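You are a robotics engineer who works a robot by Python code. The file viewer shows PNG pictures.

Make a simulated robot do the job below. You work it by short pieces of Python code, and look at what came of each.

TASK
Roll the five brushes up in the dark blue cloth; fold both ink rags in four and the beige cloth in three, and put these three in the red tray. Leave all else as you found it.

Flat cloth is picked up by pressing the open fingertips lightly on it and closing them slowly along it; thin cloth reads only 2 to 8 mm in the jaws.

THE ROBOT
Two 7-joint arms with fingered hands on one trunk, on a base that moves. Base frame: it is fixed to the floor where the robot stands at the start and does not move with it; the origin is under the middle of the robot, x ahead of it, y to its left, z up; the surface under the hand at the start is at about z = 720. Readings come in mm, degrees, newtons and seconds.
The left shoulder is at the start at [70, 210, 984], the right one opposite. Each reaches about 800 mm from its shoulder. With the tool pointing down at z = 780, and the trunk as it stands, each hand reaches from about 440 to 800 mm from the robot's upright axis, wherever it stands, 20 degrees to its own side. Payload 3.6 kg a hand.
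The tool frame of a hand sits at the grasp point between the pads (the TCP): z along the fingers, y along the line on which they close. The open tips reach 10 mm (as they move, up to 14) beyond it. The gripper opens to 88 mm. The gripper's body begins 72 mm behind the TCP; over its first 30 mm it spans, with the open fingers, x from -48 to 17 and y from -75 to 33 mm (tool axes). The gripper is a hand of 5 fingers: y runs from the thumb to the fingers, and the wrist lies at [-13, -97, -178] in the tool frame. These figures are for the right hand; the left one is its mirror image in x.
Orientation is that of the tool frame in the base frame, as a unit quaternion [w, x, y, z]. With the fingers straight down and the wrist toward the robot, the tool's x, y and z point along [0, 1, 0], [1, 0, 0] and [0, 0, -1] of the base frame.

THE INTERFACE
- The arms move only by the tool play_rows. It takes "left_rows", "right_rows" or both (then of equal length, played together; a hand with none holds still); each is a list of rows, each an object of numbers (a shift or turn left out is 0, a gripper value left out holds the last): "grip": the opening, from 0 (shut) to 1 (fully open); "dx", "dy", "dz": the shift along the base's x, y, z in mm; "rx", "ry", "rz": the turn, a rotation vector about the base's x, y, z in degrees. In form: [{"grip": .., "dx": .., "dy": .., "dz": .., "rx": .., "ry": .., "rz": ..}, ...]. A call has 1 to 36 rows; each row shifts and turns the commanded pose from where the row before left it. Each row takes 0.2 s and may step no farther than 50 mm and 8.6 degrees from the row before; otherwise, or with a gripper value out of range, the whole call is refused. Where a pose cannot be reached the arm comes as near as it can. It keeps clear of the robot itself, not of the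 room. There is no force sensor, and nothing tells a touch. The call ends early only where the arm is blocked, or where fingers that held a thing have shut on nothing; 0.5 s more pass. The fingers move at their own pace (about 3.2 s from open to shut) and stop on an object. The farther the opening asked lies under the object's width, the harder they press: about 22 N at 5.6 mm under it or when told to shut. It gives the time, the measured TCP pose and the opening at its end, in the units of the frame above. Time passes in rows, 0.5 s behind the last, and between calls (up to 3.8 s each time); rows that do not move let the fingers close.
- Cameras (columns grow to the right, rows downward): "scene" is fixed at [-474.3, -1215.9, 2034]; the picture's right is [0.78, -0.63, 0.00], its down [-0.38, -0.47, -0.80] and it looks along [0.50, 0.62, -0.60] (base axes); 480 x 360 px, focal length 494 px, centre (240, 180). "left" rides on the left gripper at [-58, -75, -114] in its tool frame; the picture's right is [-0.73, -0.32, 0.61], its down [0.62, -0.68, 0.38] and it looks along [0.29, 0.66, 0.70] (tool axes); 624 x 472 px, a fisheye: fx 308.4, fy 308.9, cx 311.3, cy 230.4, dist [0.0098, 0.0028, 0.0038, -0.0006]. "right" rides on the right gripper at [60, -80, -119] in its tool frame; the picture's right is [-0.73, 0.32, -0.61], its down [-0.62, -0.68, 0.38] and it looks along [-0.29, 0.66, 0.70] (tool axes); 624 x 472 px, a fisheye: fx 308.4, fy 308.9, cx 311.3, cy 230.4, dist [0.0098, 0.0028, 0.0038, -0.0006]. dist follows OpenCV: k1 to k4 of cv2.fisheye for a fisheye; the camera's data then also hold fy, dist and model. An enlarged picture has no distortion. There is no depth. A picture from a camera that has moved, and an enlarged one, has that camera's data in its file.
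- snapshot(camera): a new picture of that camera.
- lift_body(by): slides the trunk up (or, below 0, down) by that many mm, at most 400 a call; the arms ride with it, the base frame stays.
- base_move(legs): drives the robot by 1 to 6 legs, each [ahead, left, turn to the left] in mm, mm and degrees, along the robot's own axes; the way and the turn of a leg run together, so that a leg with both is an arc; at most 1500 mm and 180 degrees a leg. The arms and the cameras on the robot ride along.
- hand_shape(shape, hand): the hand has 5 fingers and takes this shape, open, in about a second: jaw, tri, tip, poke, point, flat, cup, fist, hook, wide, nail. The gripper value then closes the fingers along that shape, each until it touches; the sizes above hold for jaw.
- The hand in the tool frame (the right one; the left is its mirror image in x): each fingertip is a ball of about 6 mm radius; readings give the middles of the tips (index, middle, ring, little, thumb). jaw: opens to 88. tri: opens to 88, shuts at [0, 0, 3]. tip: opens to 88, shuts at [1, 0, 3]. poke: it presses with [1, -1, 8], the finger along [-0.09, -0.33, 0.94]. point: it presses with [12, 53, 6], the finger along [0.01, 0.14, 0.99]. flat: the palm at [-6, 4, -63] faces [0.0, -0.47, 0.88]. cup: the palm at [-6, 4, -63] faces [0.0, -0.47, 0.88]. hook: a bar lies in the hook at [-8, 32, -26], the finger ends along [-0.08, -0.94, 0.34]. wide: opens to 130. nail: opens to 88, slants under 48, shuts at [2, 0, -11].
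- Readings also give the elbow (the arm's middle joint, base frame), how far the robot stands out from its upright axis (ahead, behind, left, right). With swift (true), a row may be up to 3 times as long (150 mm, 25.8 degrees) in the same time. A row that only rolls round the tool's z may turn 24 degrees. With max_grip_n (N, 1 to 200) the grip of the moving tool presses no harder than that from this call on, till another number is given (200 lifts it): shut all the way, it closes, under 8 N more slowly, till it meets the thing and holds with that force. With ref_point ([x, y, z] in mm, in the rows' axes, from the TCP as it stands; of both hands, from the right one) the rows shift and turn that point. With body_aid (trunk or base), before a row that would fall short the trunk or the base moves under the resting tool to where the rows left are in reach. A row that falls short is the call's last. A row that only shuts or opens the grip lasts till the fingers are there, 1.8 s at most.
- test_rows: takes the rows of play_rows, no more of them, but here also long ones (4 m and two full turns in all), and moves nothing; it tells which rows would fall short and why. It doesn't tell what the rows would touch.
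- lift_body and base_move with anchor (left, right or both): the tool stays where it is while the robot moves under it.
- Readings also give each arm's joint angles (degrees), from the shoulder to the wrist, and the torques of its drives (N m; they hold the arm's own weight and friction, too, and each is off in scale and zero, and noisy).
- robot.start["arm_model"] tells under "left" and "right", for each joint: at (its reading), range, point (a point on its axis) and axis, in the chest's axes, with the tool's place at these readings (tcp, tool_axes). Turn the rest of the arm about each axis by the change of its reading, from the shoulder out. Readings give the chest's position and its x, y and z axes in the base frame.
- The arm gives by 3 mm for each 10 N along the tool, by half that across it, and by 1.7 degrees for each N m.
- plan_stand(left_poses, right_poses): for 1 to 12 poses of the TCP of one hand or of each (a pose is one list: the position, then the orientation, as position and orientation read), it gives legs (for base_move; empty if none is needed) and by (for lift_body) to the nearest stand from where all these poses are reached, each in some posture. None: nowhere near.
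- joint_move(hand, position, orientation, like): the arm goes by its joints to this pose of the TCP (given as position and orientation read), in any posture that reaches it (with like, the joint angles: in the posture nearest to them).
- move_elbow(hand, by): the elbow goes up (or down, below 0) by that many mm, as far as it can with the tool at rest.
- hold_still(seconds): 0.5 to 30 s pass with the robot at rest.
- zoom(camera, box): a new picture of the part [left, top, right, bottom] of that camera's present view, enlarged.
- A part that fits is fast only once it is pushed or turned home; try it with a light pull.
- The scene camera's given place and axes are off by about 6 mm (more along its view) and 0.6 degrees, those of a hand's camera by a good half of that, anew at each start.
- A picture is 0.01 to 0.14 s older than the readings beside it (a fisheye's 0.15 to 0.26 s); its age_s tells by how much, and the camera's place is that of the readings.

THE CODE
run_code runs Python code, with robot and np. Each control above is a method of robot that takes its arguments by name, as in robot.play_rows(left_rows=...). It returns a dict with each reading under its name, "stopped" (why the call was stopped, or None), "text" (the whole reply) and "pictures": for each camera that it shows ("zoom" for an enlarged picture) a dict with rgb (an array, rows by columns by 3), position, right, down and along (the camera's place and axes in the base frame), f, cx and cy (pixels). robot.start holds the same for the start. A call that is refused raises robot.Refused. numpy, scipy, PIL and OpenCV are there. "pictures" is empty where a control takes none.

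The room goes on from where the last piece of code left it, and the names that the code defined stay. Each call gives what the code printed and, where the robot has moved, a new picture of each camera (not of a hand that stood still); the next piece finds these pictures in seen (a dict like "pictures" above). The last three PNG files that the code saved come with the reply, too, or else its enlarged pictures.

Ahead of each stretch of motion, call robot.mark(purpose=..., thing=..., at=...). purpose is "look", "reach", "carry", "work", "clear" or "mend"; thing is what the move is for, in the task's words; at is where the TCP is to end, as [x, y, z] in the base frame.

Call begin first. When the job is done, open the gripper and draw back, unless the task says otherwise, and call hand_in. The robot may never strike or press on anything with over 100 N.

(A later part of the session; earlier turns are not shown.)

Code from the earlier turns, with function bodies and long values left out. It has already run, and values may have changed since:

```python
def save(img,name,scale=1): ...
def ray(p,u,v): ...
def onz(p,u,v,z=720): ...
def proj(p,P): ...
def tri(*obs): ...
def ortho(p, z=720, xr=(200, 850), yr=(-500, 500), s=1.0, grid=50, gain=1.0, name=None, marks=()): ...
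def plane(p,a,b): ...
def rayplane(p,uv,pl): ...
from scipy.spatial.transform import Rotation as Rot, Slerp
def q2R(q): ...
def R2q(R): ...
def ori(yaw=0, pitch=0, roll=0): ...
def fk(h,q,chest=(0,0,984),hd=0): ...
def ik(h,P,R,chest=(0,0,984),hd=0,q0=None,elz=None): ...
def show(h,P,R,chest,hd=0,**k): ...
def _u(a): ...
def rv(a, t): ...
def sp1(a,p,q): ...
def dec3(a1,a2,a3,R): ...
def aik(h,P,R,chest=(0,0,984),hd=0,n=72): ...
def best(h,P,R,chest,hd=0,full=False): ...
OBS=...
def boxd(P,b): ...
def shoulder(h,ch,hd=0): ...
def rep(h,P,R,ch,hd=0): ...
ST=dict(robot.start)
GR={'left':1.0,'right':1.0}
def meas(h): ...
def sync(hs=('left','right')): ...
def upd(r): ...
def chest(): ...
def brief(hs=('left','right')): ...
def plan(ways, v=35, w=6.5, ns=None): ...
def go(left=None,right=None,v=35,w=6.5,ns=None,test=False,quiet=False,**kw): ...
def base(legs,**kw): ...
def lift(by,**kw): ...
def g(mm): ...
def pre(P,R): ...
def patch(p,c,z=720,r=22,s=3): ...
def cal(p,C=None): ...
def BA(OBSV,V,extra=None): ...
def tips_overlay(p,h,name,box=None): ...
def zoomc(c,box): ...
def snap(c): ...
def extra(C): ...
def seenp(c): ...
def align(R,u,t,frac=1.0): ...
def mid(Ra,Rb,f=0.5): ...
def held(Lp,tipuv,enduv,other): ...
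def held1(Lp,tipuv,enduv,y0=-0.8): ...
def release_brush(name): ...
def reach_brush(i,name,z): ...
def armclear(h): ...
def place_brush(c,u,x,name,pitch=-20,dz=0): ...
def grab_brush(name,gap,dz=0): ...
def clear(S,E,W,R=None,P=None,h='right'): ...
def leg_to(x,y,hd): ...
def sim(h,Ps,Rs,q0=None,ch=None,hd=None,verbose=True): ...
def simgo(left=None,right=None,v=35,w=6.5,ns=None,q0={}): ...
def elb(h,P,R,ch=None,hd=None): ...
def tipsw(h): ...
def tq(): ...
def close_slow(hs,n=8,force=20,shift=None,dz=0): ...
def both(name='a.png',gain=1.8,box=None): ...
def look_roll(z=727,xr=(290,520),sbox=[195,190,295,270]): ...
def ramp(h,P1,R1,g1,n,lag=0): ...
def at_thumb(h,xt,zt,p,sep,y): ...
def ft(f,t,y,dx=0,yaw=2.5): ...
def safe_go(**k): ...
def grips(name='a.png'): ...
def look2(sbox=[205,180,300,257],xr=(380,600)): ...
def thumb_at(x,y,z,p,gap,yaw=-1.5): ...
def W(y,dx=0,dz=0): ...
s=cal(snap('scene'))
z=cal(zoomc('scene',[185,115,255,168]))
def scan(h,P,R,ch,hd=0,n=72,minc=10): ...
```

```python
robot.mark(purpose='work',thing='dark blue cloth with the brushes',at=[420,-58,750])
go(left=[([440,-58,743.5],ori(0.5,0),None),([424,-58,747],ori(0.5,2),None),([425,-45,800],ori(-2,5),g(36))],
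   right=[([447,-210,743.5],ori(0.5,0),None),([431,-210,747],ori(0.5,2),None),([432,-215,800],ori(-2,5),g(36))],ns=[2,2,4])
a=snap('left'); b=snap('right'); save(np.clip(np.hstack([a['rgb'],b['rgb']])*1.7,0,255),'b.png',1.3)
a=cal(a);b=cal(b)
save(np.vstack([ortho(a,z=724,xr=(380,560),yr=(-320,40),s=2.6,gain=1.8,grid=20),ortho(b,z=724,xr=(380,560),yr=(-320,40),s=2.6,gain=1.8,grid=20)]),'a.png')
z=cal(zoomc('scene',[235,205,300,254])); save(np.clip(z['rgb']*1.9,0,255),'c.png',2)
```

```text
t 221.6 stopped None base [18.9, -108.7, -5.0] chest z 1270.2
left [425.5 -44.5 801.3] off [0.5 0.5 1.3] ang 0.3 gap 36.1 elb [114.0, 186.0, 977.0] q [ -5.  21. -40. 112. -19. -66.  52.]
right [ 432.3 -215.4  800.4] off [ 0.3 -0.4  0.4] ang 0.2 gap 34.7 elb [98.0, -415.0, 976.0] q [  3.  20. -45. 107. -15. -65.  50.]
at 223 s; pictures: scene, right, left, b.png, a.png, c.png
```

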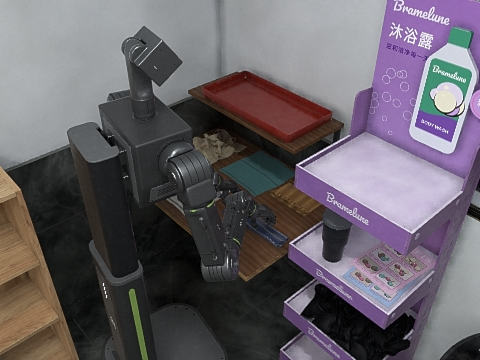

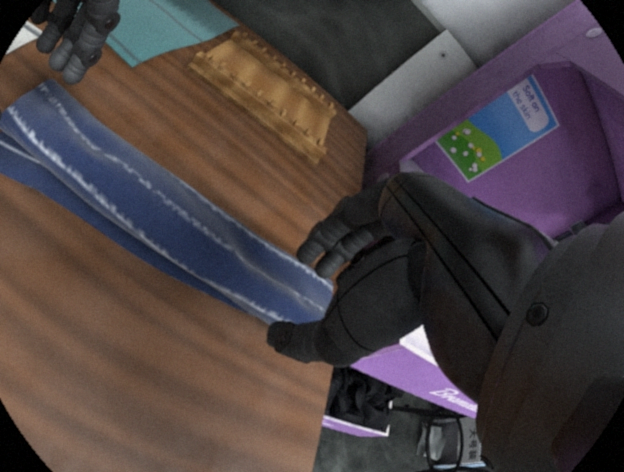

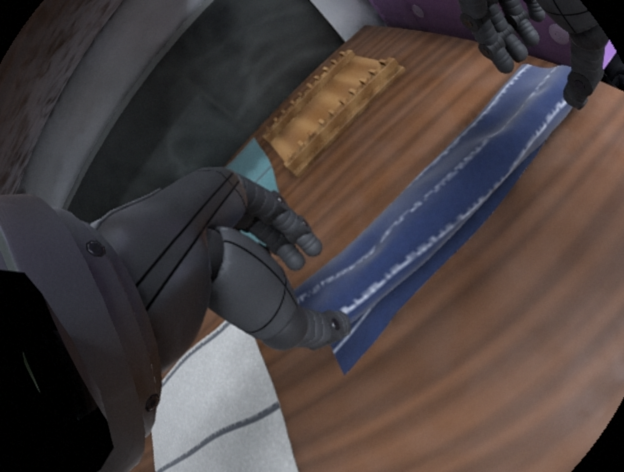

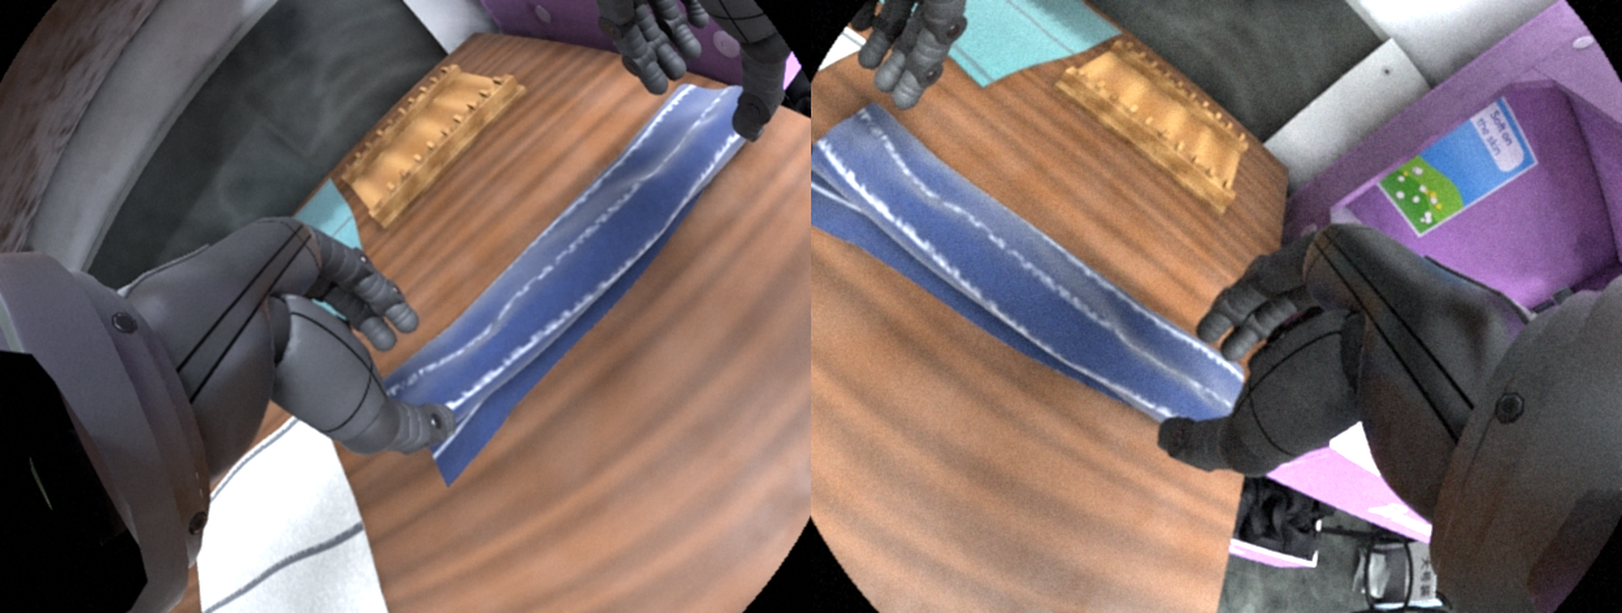

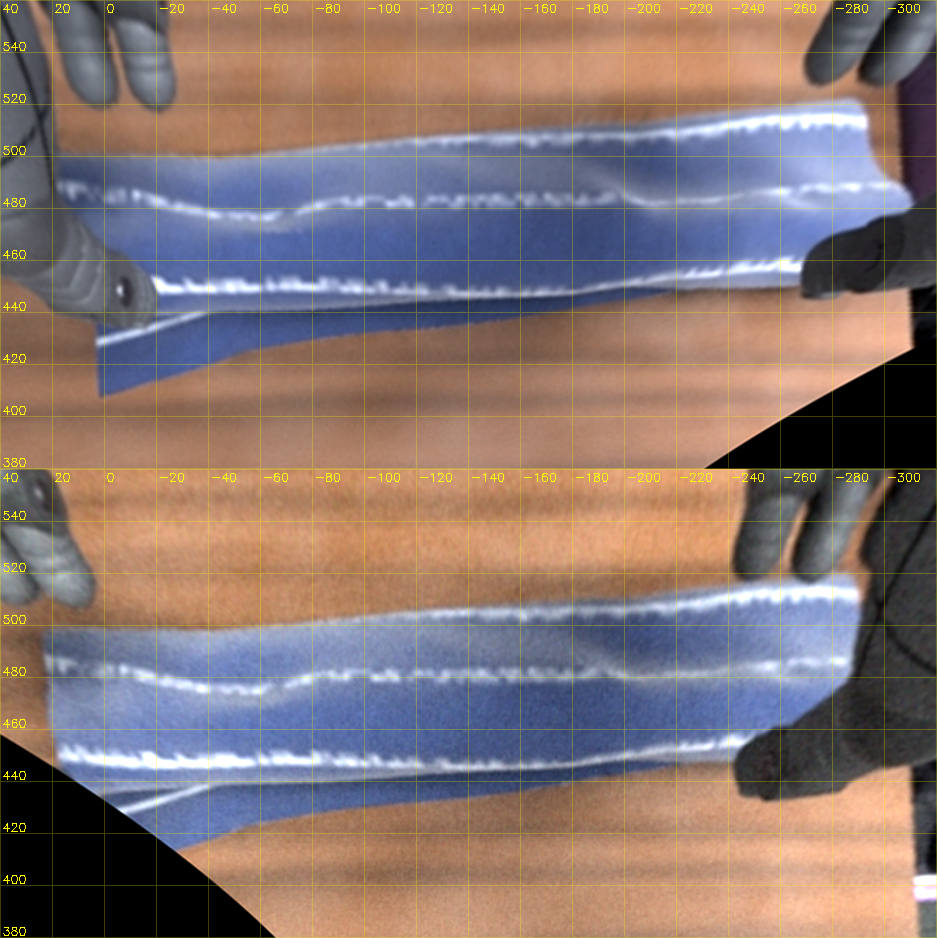

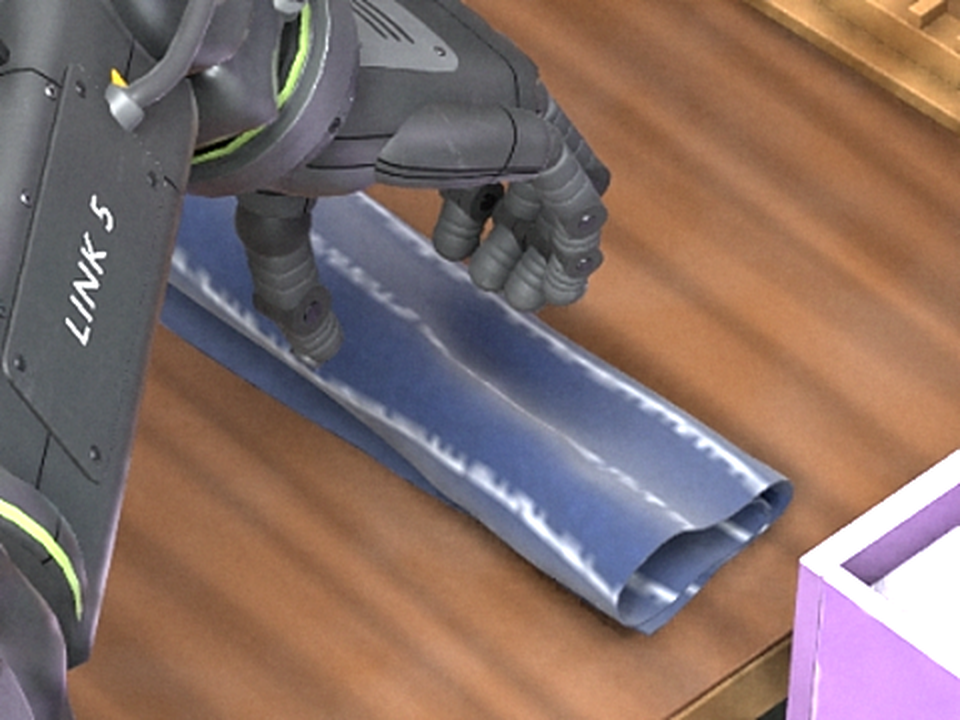

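```python
p=dict(robot.start['pictures']['scene']); p['cam']='scene'; p['T']=Rot.identity(); p=cal(p)
ortho(p,z=721,xr=(250,650),yr=(-340,60),s=2.2,gain=2.0,grid=50,name='a.png')
z=cal(zoomc('scene',[270,234,294,252])); save(np.clip(z['rgb']*2.4,0,255),'c.png',2)
```

```text
at 223 s; pictures: a.png, c.png
```

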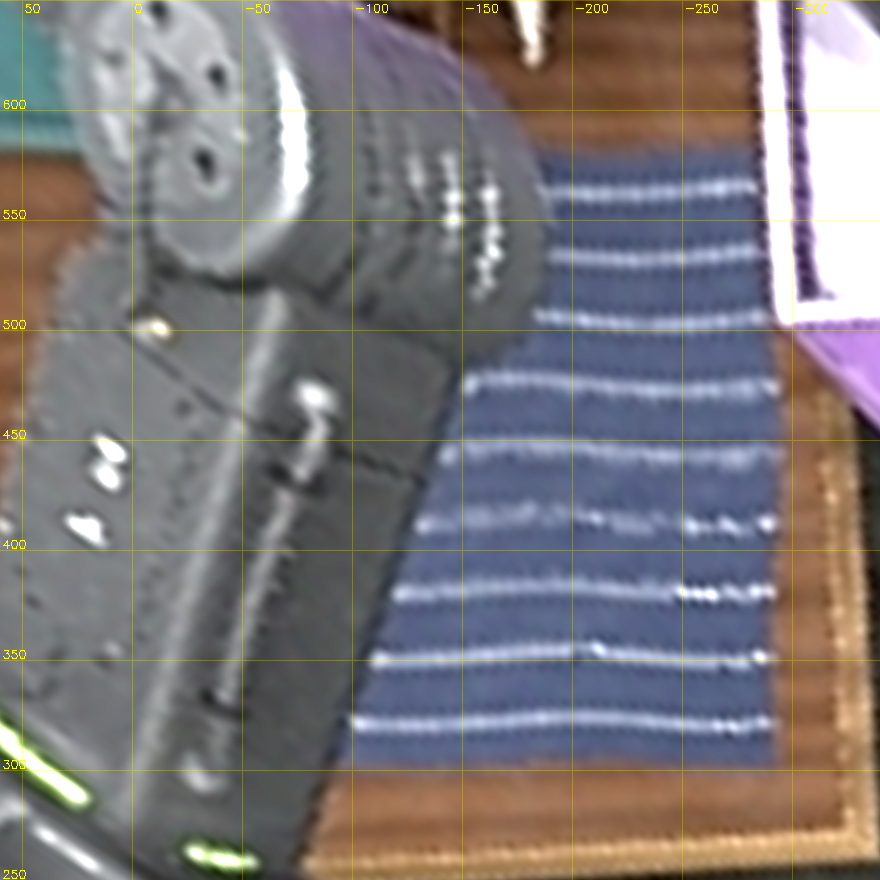

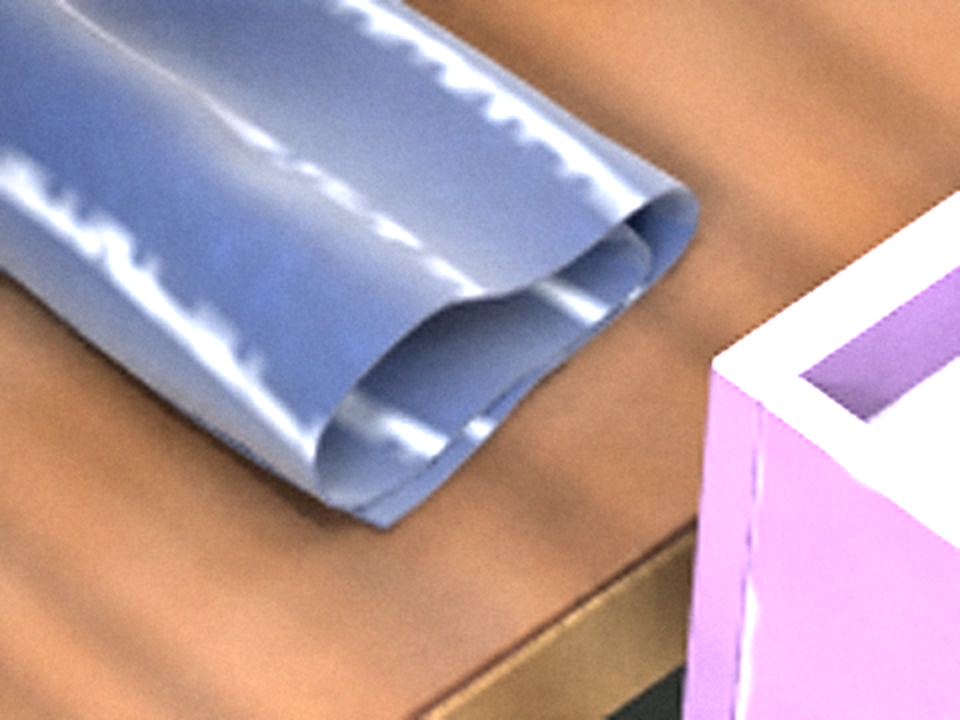

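```python
ch=(42,115,1270)
for h,y in (('left',300),('right',122)):
    q=np.array(ST[h+'_joint angles'])
    P0,R0_=meas(h); b0=ST['robot x, y, heading']
    Rb=Rot.from_euler('z',2-b0[2],degrees=True); P1=np.array([ch[0],ch[1],0])+Rb.apply(P0-np.array([b0[0],b0[1],0])); R1=Rb*R0_
    wp=[(P1,R1),([505,y,770],ori(3,0)),([505,y,728],ori(3,0)),([480,y,790],ori(3,15)),([400,y,810],ori(3,35)),([330,y,745],ori(3,45)),([290,y,770],ori(3,40))]
    Ps=[];Rs=[]
    for (a,ra),(b,rb) in zip(wp[:-1],wp[1:]):
        for f in np.linspace(0,1,5)[:-1]: Ps.append(np.array(a)*(1-f)+np.array(b)*f); Rs.append(mid(ra,rb,f))
    print(h,P1.round(0)); sim(h,Ps,Rs,q0=q,ch=ch,hd=2)
```

```text
left [438. 228. 801.]
left worst (-16, 'lwall', 4, array([160., 456., 996.])) | min margin 15 max jump 23 | end (2, 'lwall') [ -57.  438. 1032.] [ -39.   25.  -31.   98. -116.  -45.  131.]
right [465.  59. 800.]
right worst (82, 'table', 19, array([  89., -147.,  969.])) | min margin 9 max jump 10 | end (121, 'table') [  61. -153.  974.] [-13.  16. -72.  86. -93. -72. 111.]
at 223 s; pictures: none, as the robot has not moved
```

```python
def simpath(h,wp,ch,hd,q0=None,k=4,verbose=True):
    Ps=[];Rs=[]
    for (a,ra),(b,rb) in zip(wp[:-1],wp[1:]):
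        n=max(k,int(np.linalg.norm(np.array(a,float)-np.array(b,float))/25),int(np.degrees((ra*rb.inv()).magnitude())/7))
        for f in np.linspace(0,1,n+1)[:-1]: Ps.append(np.array(a)*(1-f)+np.array(b)*f); Rs.append(mid(ra,rb,f))
    Ps.append(np.array(wp[-1][0],float)); Rs.append(wp[-1][1])
    return sim(h,Ps,Rs,q0=q0,ch=ch,hd=hd,verbose=verbose)
def ridden(h,ch,hd):
    P0,R0_=meas(h); b0=ST['robot x, y, heading']
    Rb=Rot.from_euler('z',hd-b0[2],degrees=True); return np.array([ch[0],ch[1],ch[2]-ST['chest position'][2]])+Rb.apply(P0-np.array([b0[0],b0[1],0])),Rb*R0_
for by,hd in ((70,2),(70,-3),(50,5),(40,10)):
    ch=(40,by,1270); print('--',by,hd)
    for h,y in (('left',300),('right',122)):
        wp=[ridden(h,ch,hd),([505,y,770],ori(3,0)),([505,y,728],ori(3,0)),([480,y,790],ori(3,15)),([400,y,810],ori(3,35)),([330,y,745],ori(3,45)),([290,y,770],ori(3,40))]
        simpath(h,wp,ch,hd)
```

```text
-- 70 2
left worst (6, 'lwall', 5, array([ 151.,  434., 1007.])) | min margin 7 max jump 14 | end (92, 'rack') [ -93.  212. 1043.] [-47. -13.  16. 101. -41.  31.  35.]
right worst (82, 'table', 19, array([  96., -152.,  963.])) | min margin 8 max jump 9 | end (134, 'table') [  53. -160.  970.] [-14.   9. -72.  82. -94. -72. 107.]
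-- 70 -3
left worst (-10, 'lwall', 6, array([ 163.,  450., 1020.])) | min margin 4 max jump 16 | end (101, 'rack') [ -84.  210. 1050.] [-48. -16.  20. 100. -38.  33.  34.]
right worst (82, 'table', 21, array([  83., -149.,  963.])) | min margin 9 max jump 9 | end (134, 'table') [  50. -161.  966.] [-10.   9. -78.  82. -91. -72. 106.]
-- 50 5
left worst (25, 'lwall', 5, array([ 142.,  415., 1006.])) | min margin 14 max jump 11 | end (80, 'rack') [-105.  225. 1037.] [-46.  -5.  11. 100. -33.  27.  31.]
right worst (82, 'table', 19, array([ 108., -155.,  963.])) | min margin 6 max jump 9 | end (134, 'table') [  57. -160.  970.] [-15.   5. -69.  80. -95. -72. 107.]
-- 40 10
left worst (39, 'lwall', 5, array([ 136.,  401., 1004.])) | min margin 15 max jump 11 | end (71, 'rack') [-114.  227. 1027.] [-43.  -1.   7. 100. -34.  25.  33.]
right worst (82, 'table', 19, array([ 119., -157.,  963.])) | min margin 4 max jump 9 | end (134, 'table') [  58. -158.  975.] [-19.   3. -63.  79. -99. -72. 108.]
at 223 s; pictures: none, as the robot has not moved
```

```python
robot.mark(purpose='reach',thing='white ink rag',at=[505,300,728])
base([leg_to(40,55,5)])
a=cal(snap('left')); b=cal(snap('right')); s=cal(snap('scene'))
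save(np.clip(np.hstack([a['rgb'],b['rgb']])*1.5,0,255),'b.png',1.3)
save(np.hstack([ortho(a,z=721,xr=(240,620),yr=(20,400),s=2,gain=1.3,grid=50),ortho(b,z=721,xr=(240,620),yr=(20,400),s=2,gain=1.3,grid=50)]),'a.png')
save(np.clip(s['rgb']*1.4,0,255),'c.png',2)
```

```text
t 225.3 stopped None base [40.7, 50.8, 5.2] chest z 1270.3
left [428.6 190.2 801.2] off [0. 0. 0.] ang 0.0 gap 36.1 elb [82.0, 362.0, 977.0] q [ -5.  21. -40. 112. -19. -66.  52.]
right [465.   23.2 800.5] off [0. 0. 0.] ang 0.0 gap 35.0 elb [170.0, -233.0, 976.0] q [  3.  20. -45. 107. -15. -65.  50.]
at 225 s; pictures: scene, right, left, b.png, a.png, c.png
```

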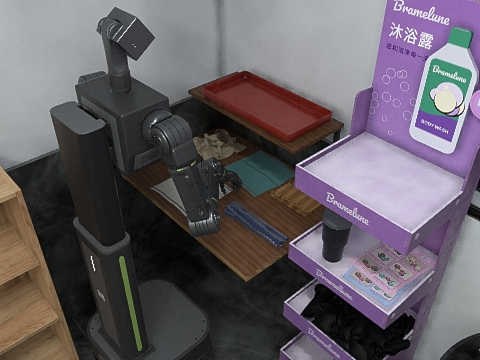

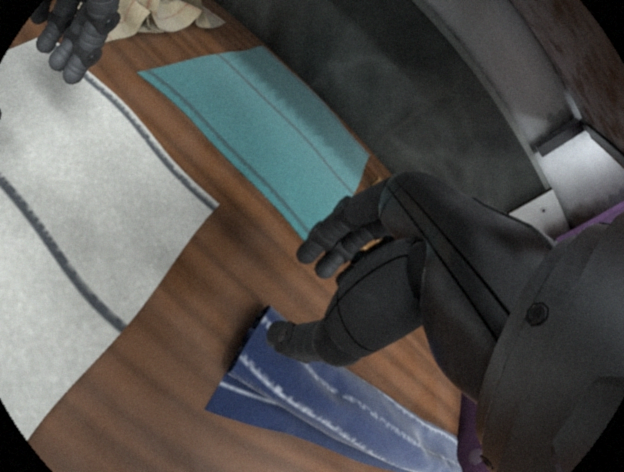

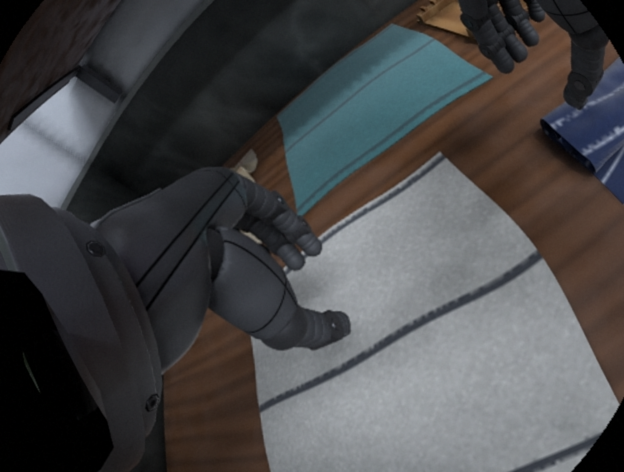

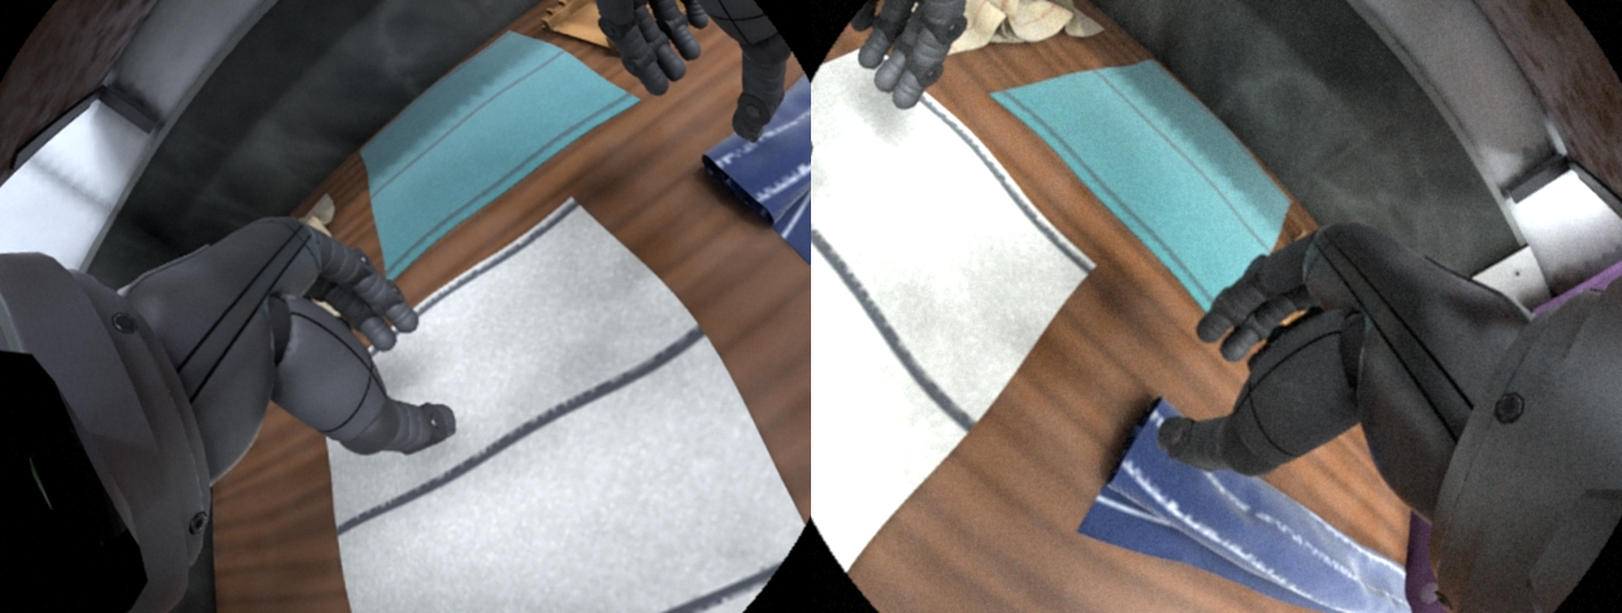

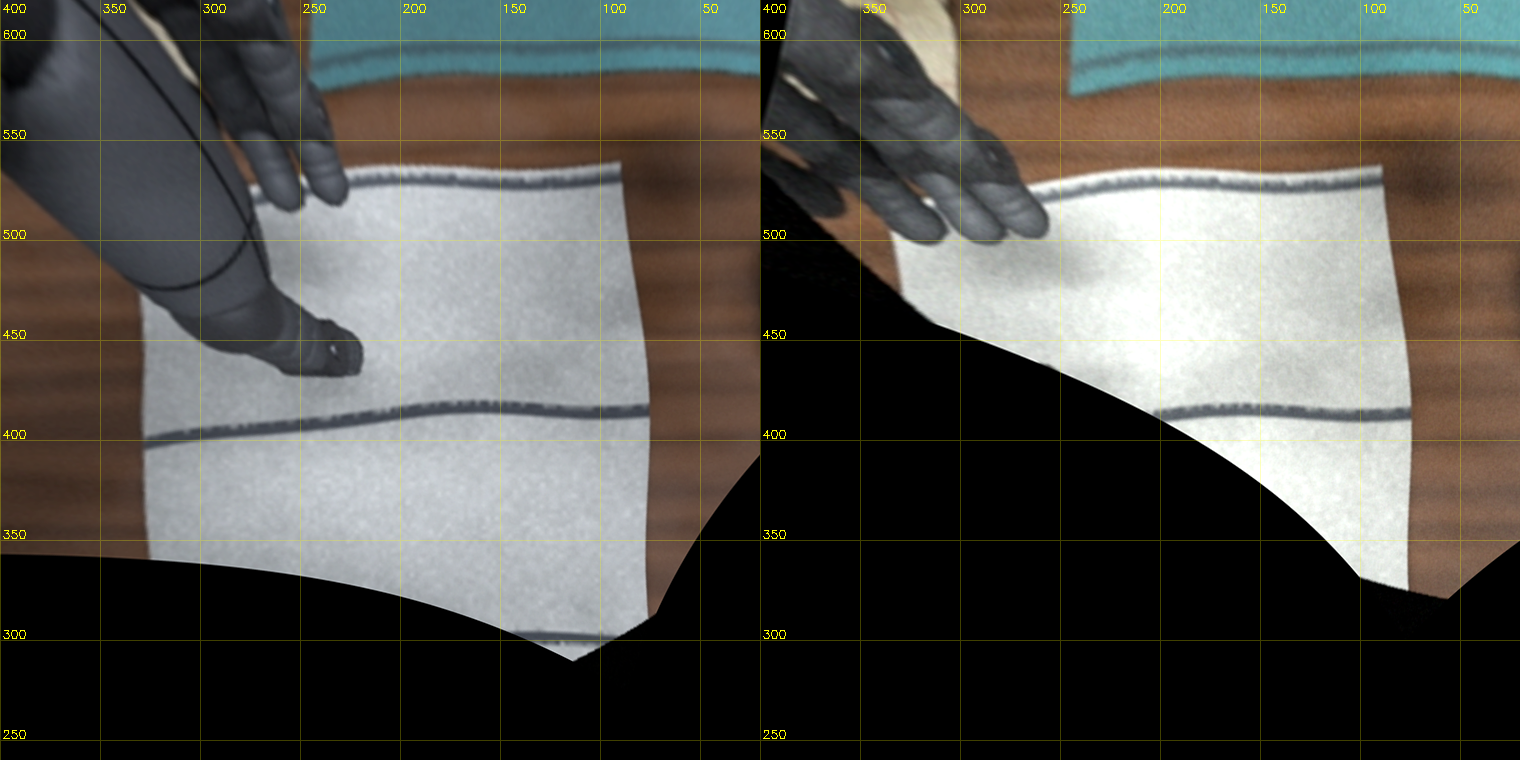

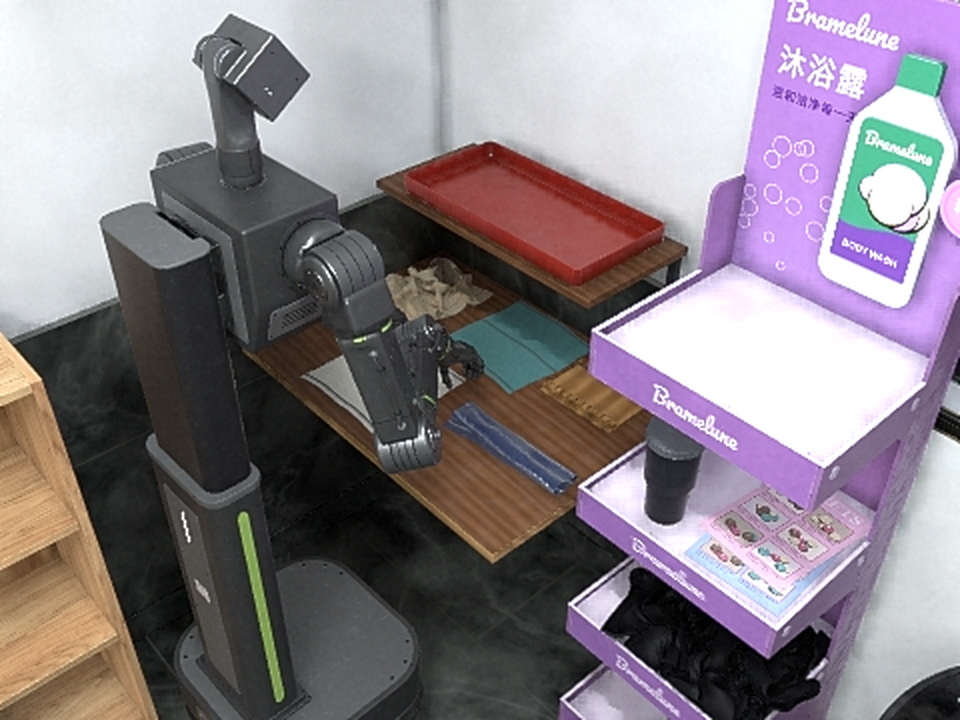

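```python
z=zoomc('left',[525,100,615,190]); save(np.clip(z['rgb']*3.0,0,255),'a.png',1.5)
z=cal(zoomc('scene',[140,165,245,244])); ortho(z,z=721,xr=(240,620),yr=(20,400),s=2.4,gain=1.5,grid=50,name='b.png')
```

```text
at 225 s; pictures: a.png, b.png
```

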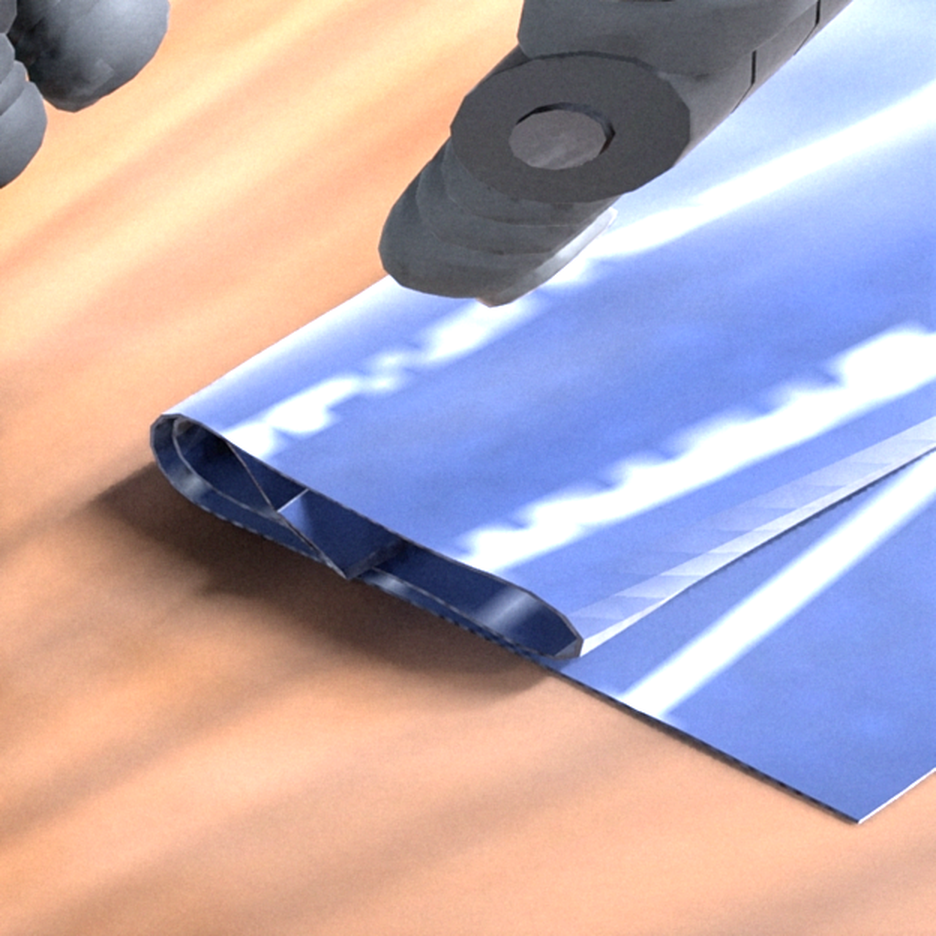

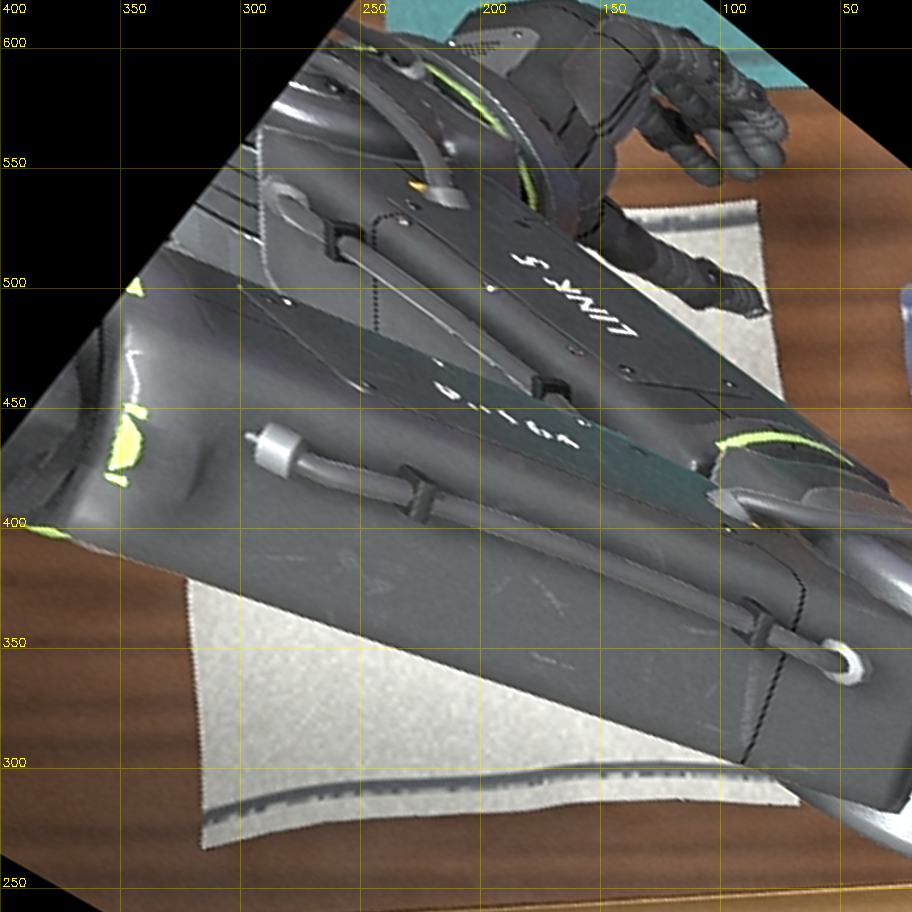

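```python
robot.mark(purpose='reach',thing='white ink rag',at=[494,300,728])
L=[([493,300,760],ori(6,-0.5),g(32))]; Rr=[([508,124,760],ori(1,-0.5),g(32))]
simgo(left=L,right=Rr,ns=[5])
go(left=L,right=Rr,ns=[5])
a=cal(snap('left')); b=cal(snap('right'))
save(np.hstack([ortho(a,z=721,xr=(420,600),yr=(60,380),s=2.5,gain=1.3,grid=20),ortho(b,z=721,xr=(420,600),yr=(60,380),s=2.5,gain=1.3,grid=20)]),'a.png')
print(tipsw('left').round(1),tipsw('right').round(1))
```

```text
left worst (22, 'lwall', 5, array([ 137.,  418., 1006.])) | min margin 15 max jump 5 | end (22, 'lwall') [ 137.  418. 1006.] [  7.  32. -36.  93.   6. -52.  43.]
right worst (134, 'shelf', 5, array([ 225., -111.,  981.])) | min margin 15 max jump 8 | end (134, 'shelf') [ 225. -111.  981.] [ 15.  -2. -46.  75. -21. -65.  57.]
t 226.9 stopped None base [40.7, 50.9, 5.2] chest z 1270.4
left [493.1 300.3 760.7] off [0.1 0.3 0.7] ang 0.2 gap 34.0 elb [133.0, 415.0, 1003.0] q [  6.  31. -34.  94.   6. -53.  41.]
right [507.9 123.3 759.7] off [-0.1 -0.7 -0.3] ang 0.2 gap 31.7 elb [227.0, -116.0, 981.0] q [ 16.  -1. -48.  76. -20. -66.  58.]
[[515.4 297.6 756.9]
 [514.4 311.6 757.5]
 [513.8 325.9 761.1]
 [513.3 338.3 770.6]
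 [471.2 298.  759.4]] [[529.7 129.1 756.8]
 [529.6 114.1 756.1]
 [531.1 100.6 759.7]
 [532.7  88.1 769.7]
 [484.4 122.9 758. ]]
at 227 s; pictures: scene, right, left, a.png
```

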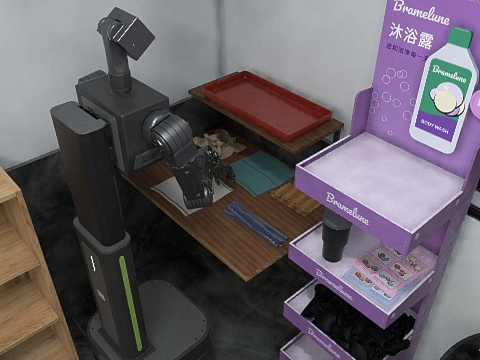

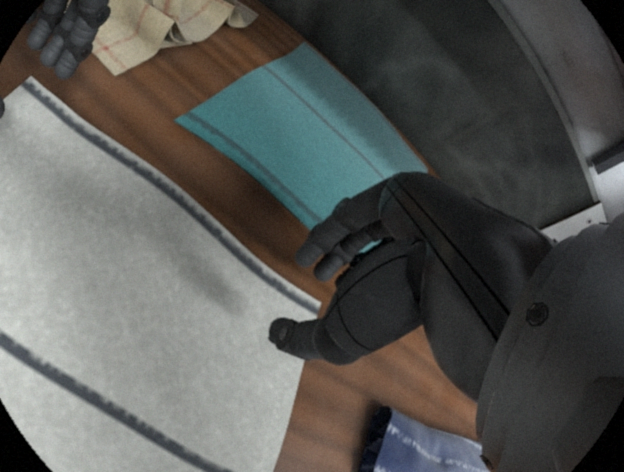

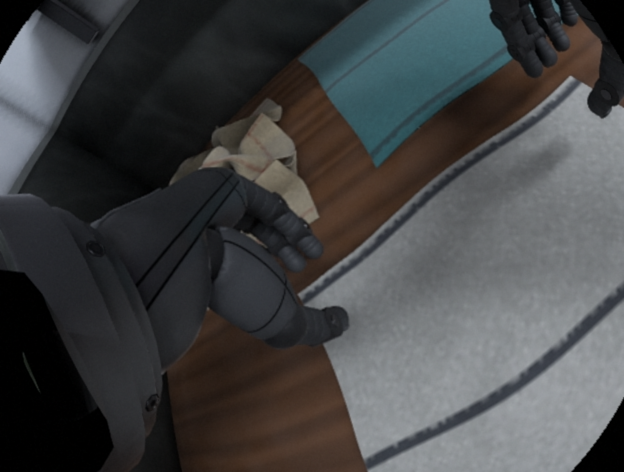

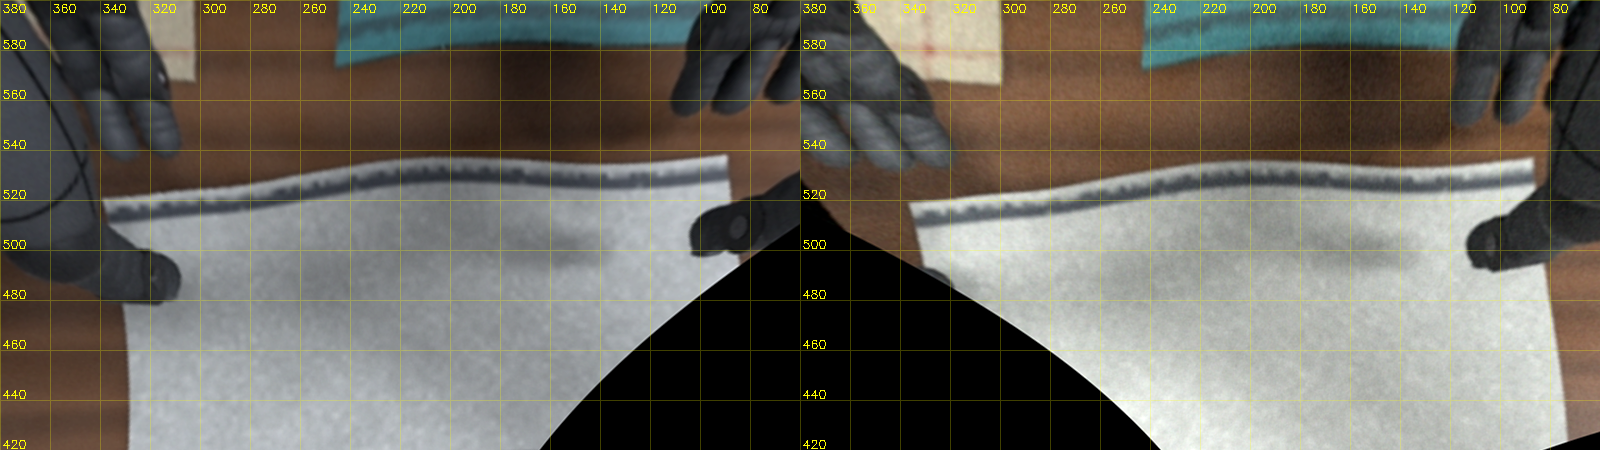

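```python
def pinch(targets,n=4,f=7):
    # targets {hand:(P,R)}: go down, then one closing row
    go(**{h:[(P,R,None)] for h,(P,R) in targets.items()},ns=[n],quiet=True)
    r=robot.play_rows(**{h+'_rows':[dict(grip=0.0)] for h in targets},max_grip_n=f); upd(r)
    for h in targets: GR[h]=0.0
    brief(tuple(targets))
    for h in targets: print(h,tipsw(h).round(1).tolist())
robot.mark(purpose='reach',thing='white ink rag',at=[496,300,724.5])
pinch({'left':([496,300,724.5],ori(6,-0.5)),'right':([509,124,724.5],ori(1,-0.5))})
a=snap('left'); b=snap('right'); save(np.clip(np.hstack([a['rgb'],b['rgb']])*1.4,0,255),'b.png',1.3)
```

```text
t 230.7 stopped None base [40.8, 50.9, 5.2] chest z 1269.8
left [498.2 298.  730.3] off [ 2.2 -2.   5.8] ang 0.7 gap 7.8 elb [140.0, 400.0, 996.0] q [  7.  28. -35.  86.   4. -47.  41.]
right [509.6 124.9 730. ] off [0.6 0.9 5.5] ang 0.7 gap 4.1 elb [240.0, -114.0, 985.0] q [ 18.  -1. -52.  68. -19. -60.  65.]
left [[513.4, 294.4, 727.8], [508.0, 307.8, 728.4], [505.0, 322.2, 729.9], [505.0, 335.0, 740.0], [501.2, 297.1, 730.4]]
right [[514.0, 130.1, 727.2], [514.5, 116.0, 727.4], [511.0, 102.3, 730.2], [511.6, 90.2, 740.5], [500.8, 126.6, 728.5]]
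at 231 s; pictures: scene, right, left, b.png
```

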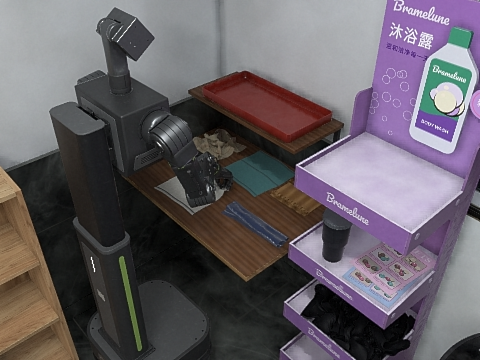

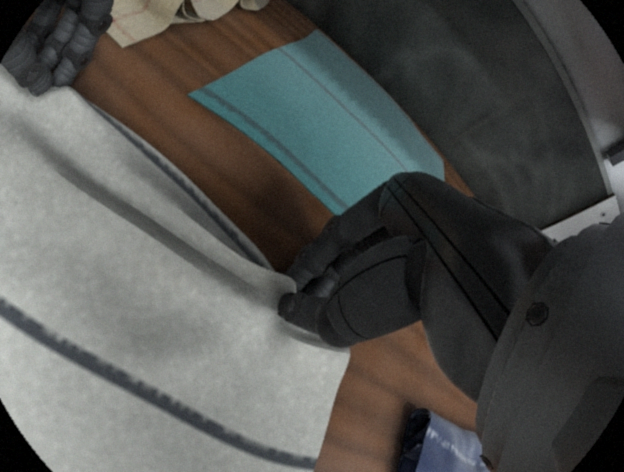

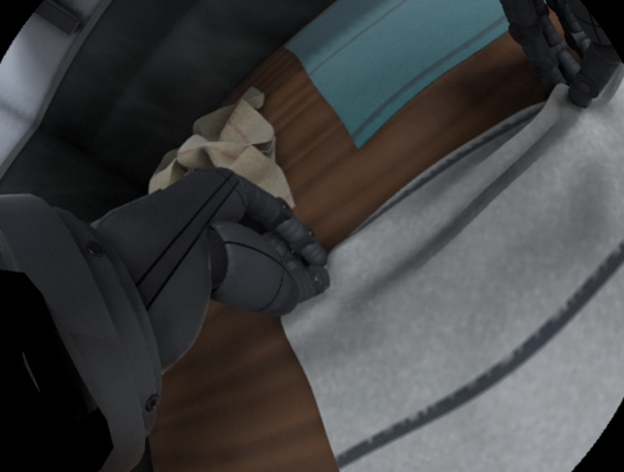

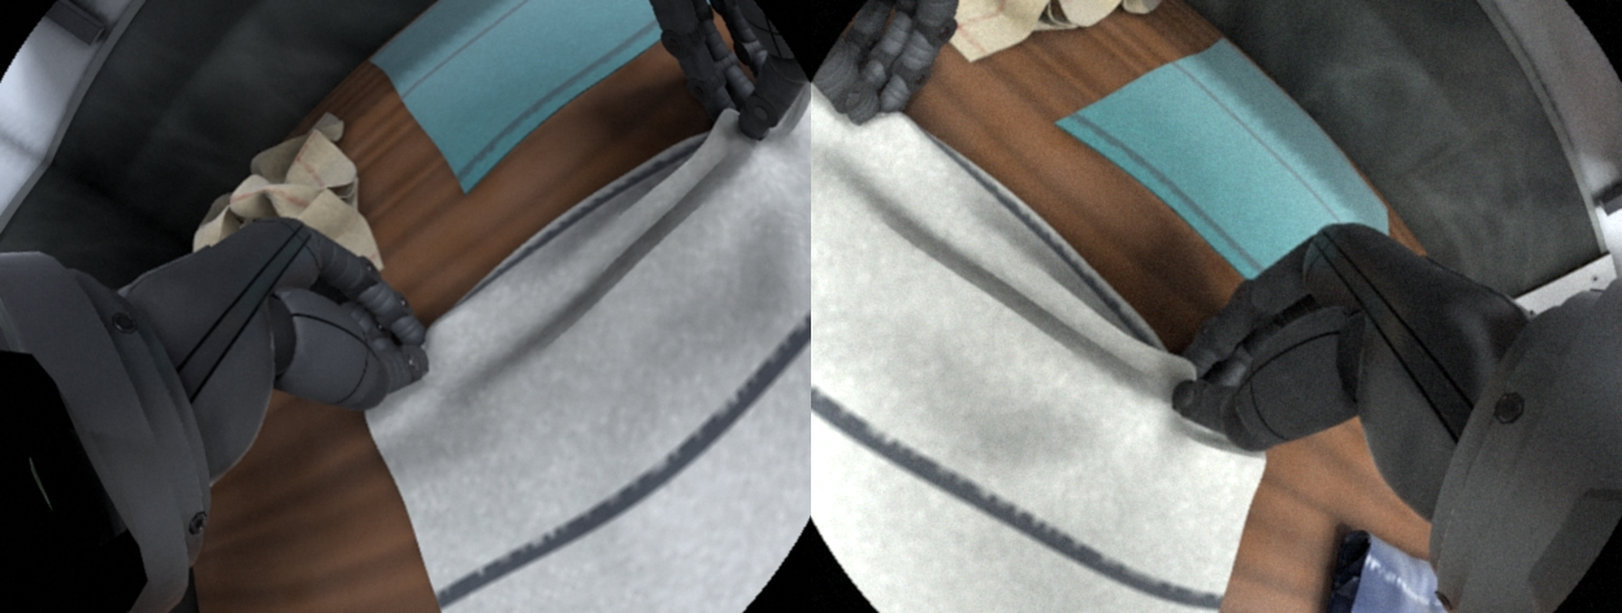

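```python
a=zoomc('left',[260,220,380,340]); b=zoomc('right',[240,230,360,350]); c=zoomc('left',[520,30,624,134]); d=zoomc('right',[0,20,110,130])
save(np.clip(np.vstack([np.hstack([a['rgb'],b['rgb']]),np.hstack([d['rgb'],c['rgb']])])*1.6,0,255),'a.png',0.9)
```

```text
at 231 s; pictures: a.png
```

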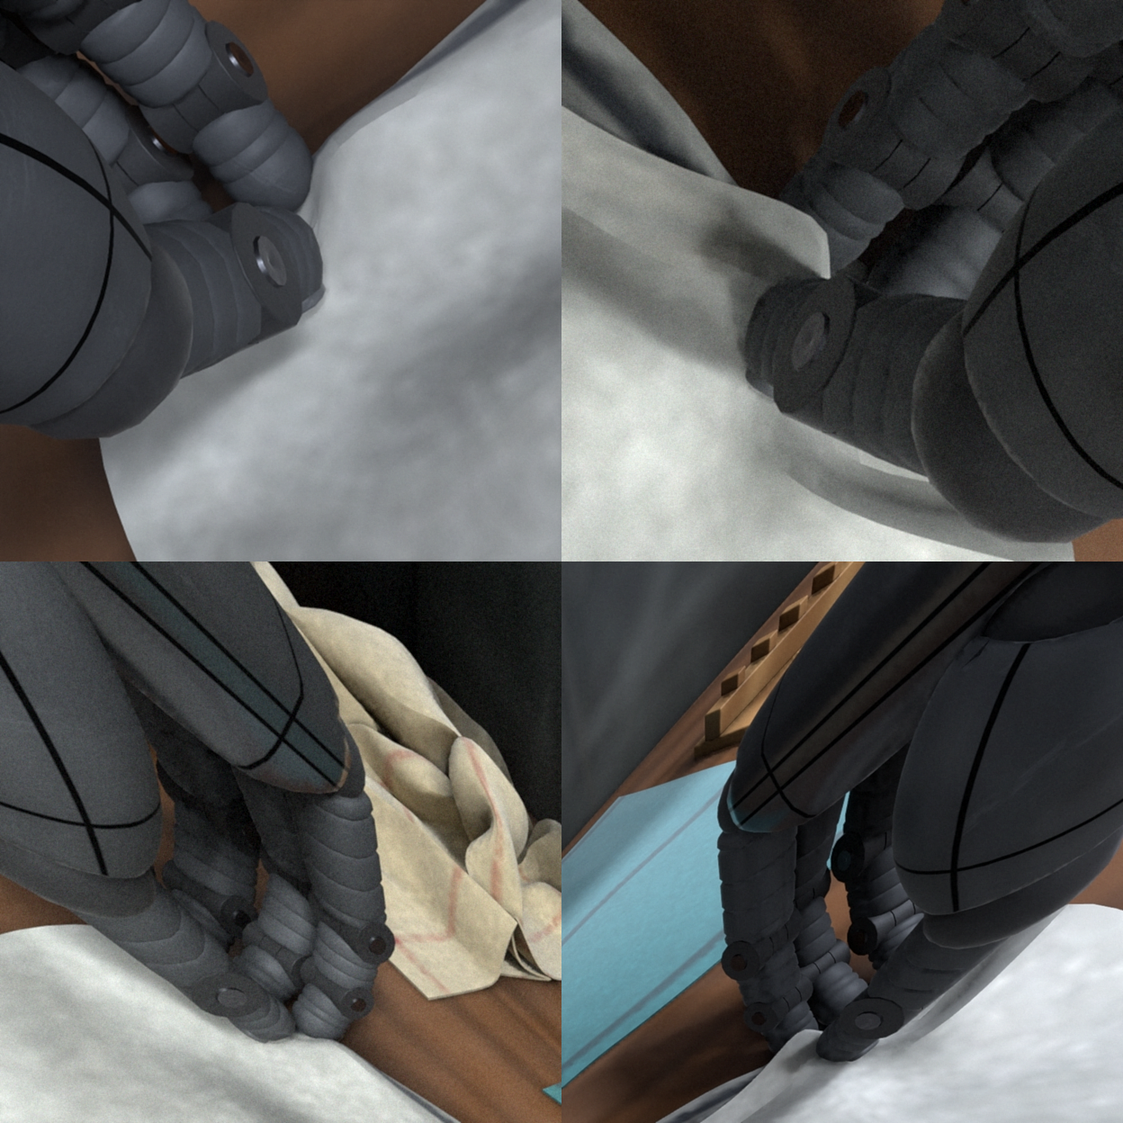

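```python
robot.mark(purpose='work',thing='white ink rag',at=[494,300,745])
safe_go(left=[([494,300,745],ori(6,1),None)],right=[([506,124,745],ori(1,1),None)],ns=[3],max_grip_n=10)
a=cal(snap('left')); b=cal(snap('right')); save(np.clip(np.hstack([a['rgb'],b['rgb']])*1.4,0,255),'b.png',1.3)
save(np.hstack([ortho(a,z=721,xr=(380,580),yr=(60,380),s=2.5,gain=1.3,grid=20),ortho(b,z=721,xr=(380,580),yr=(60,380),s=2.5,gain=1.3,grid=20)]),'a.png')
print(ST['left_fingertips'],ST['right_fingertips'])
```

```text
t 231.9 stopped None base [40.7, 50.9, 5.2] chest z 1269.7
left [494.1 299.8 745.2] off [ 0.1 -0.2  0.2] ang 0.3 gap 1.6 elb [130.0, 408.0, 998.0] q [  6.  29. -34.  91.   3. -49.  42.]
right [505.8 124.1 744.5] off [-0.2  0.1 -0.5] ang 0.2 gap 3.9 elb [233.1, -121.0, 981.0] q [ 17.   0. -52.  73. -20. -63.  64.]
[[-4.8, 12.7, 2.5], [8.7, 8.1, 3.3], [22.6, 7.2, -0.3], [35.1, 8.1, -9.8], [-0.2, 1.0, 1.0]] [[5.1, 4.5, 2.8], [-9.3, 4.1, 2.3], [-22.6, 1.0, -0.3], [-34.7, 1.4, -10.7], [1.1, -6.5, 1.2]]
at 232 s; pictures: scene, right, left, b.png, a.png
```

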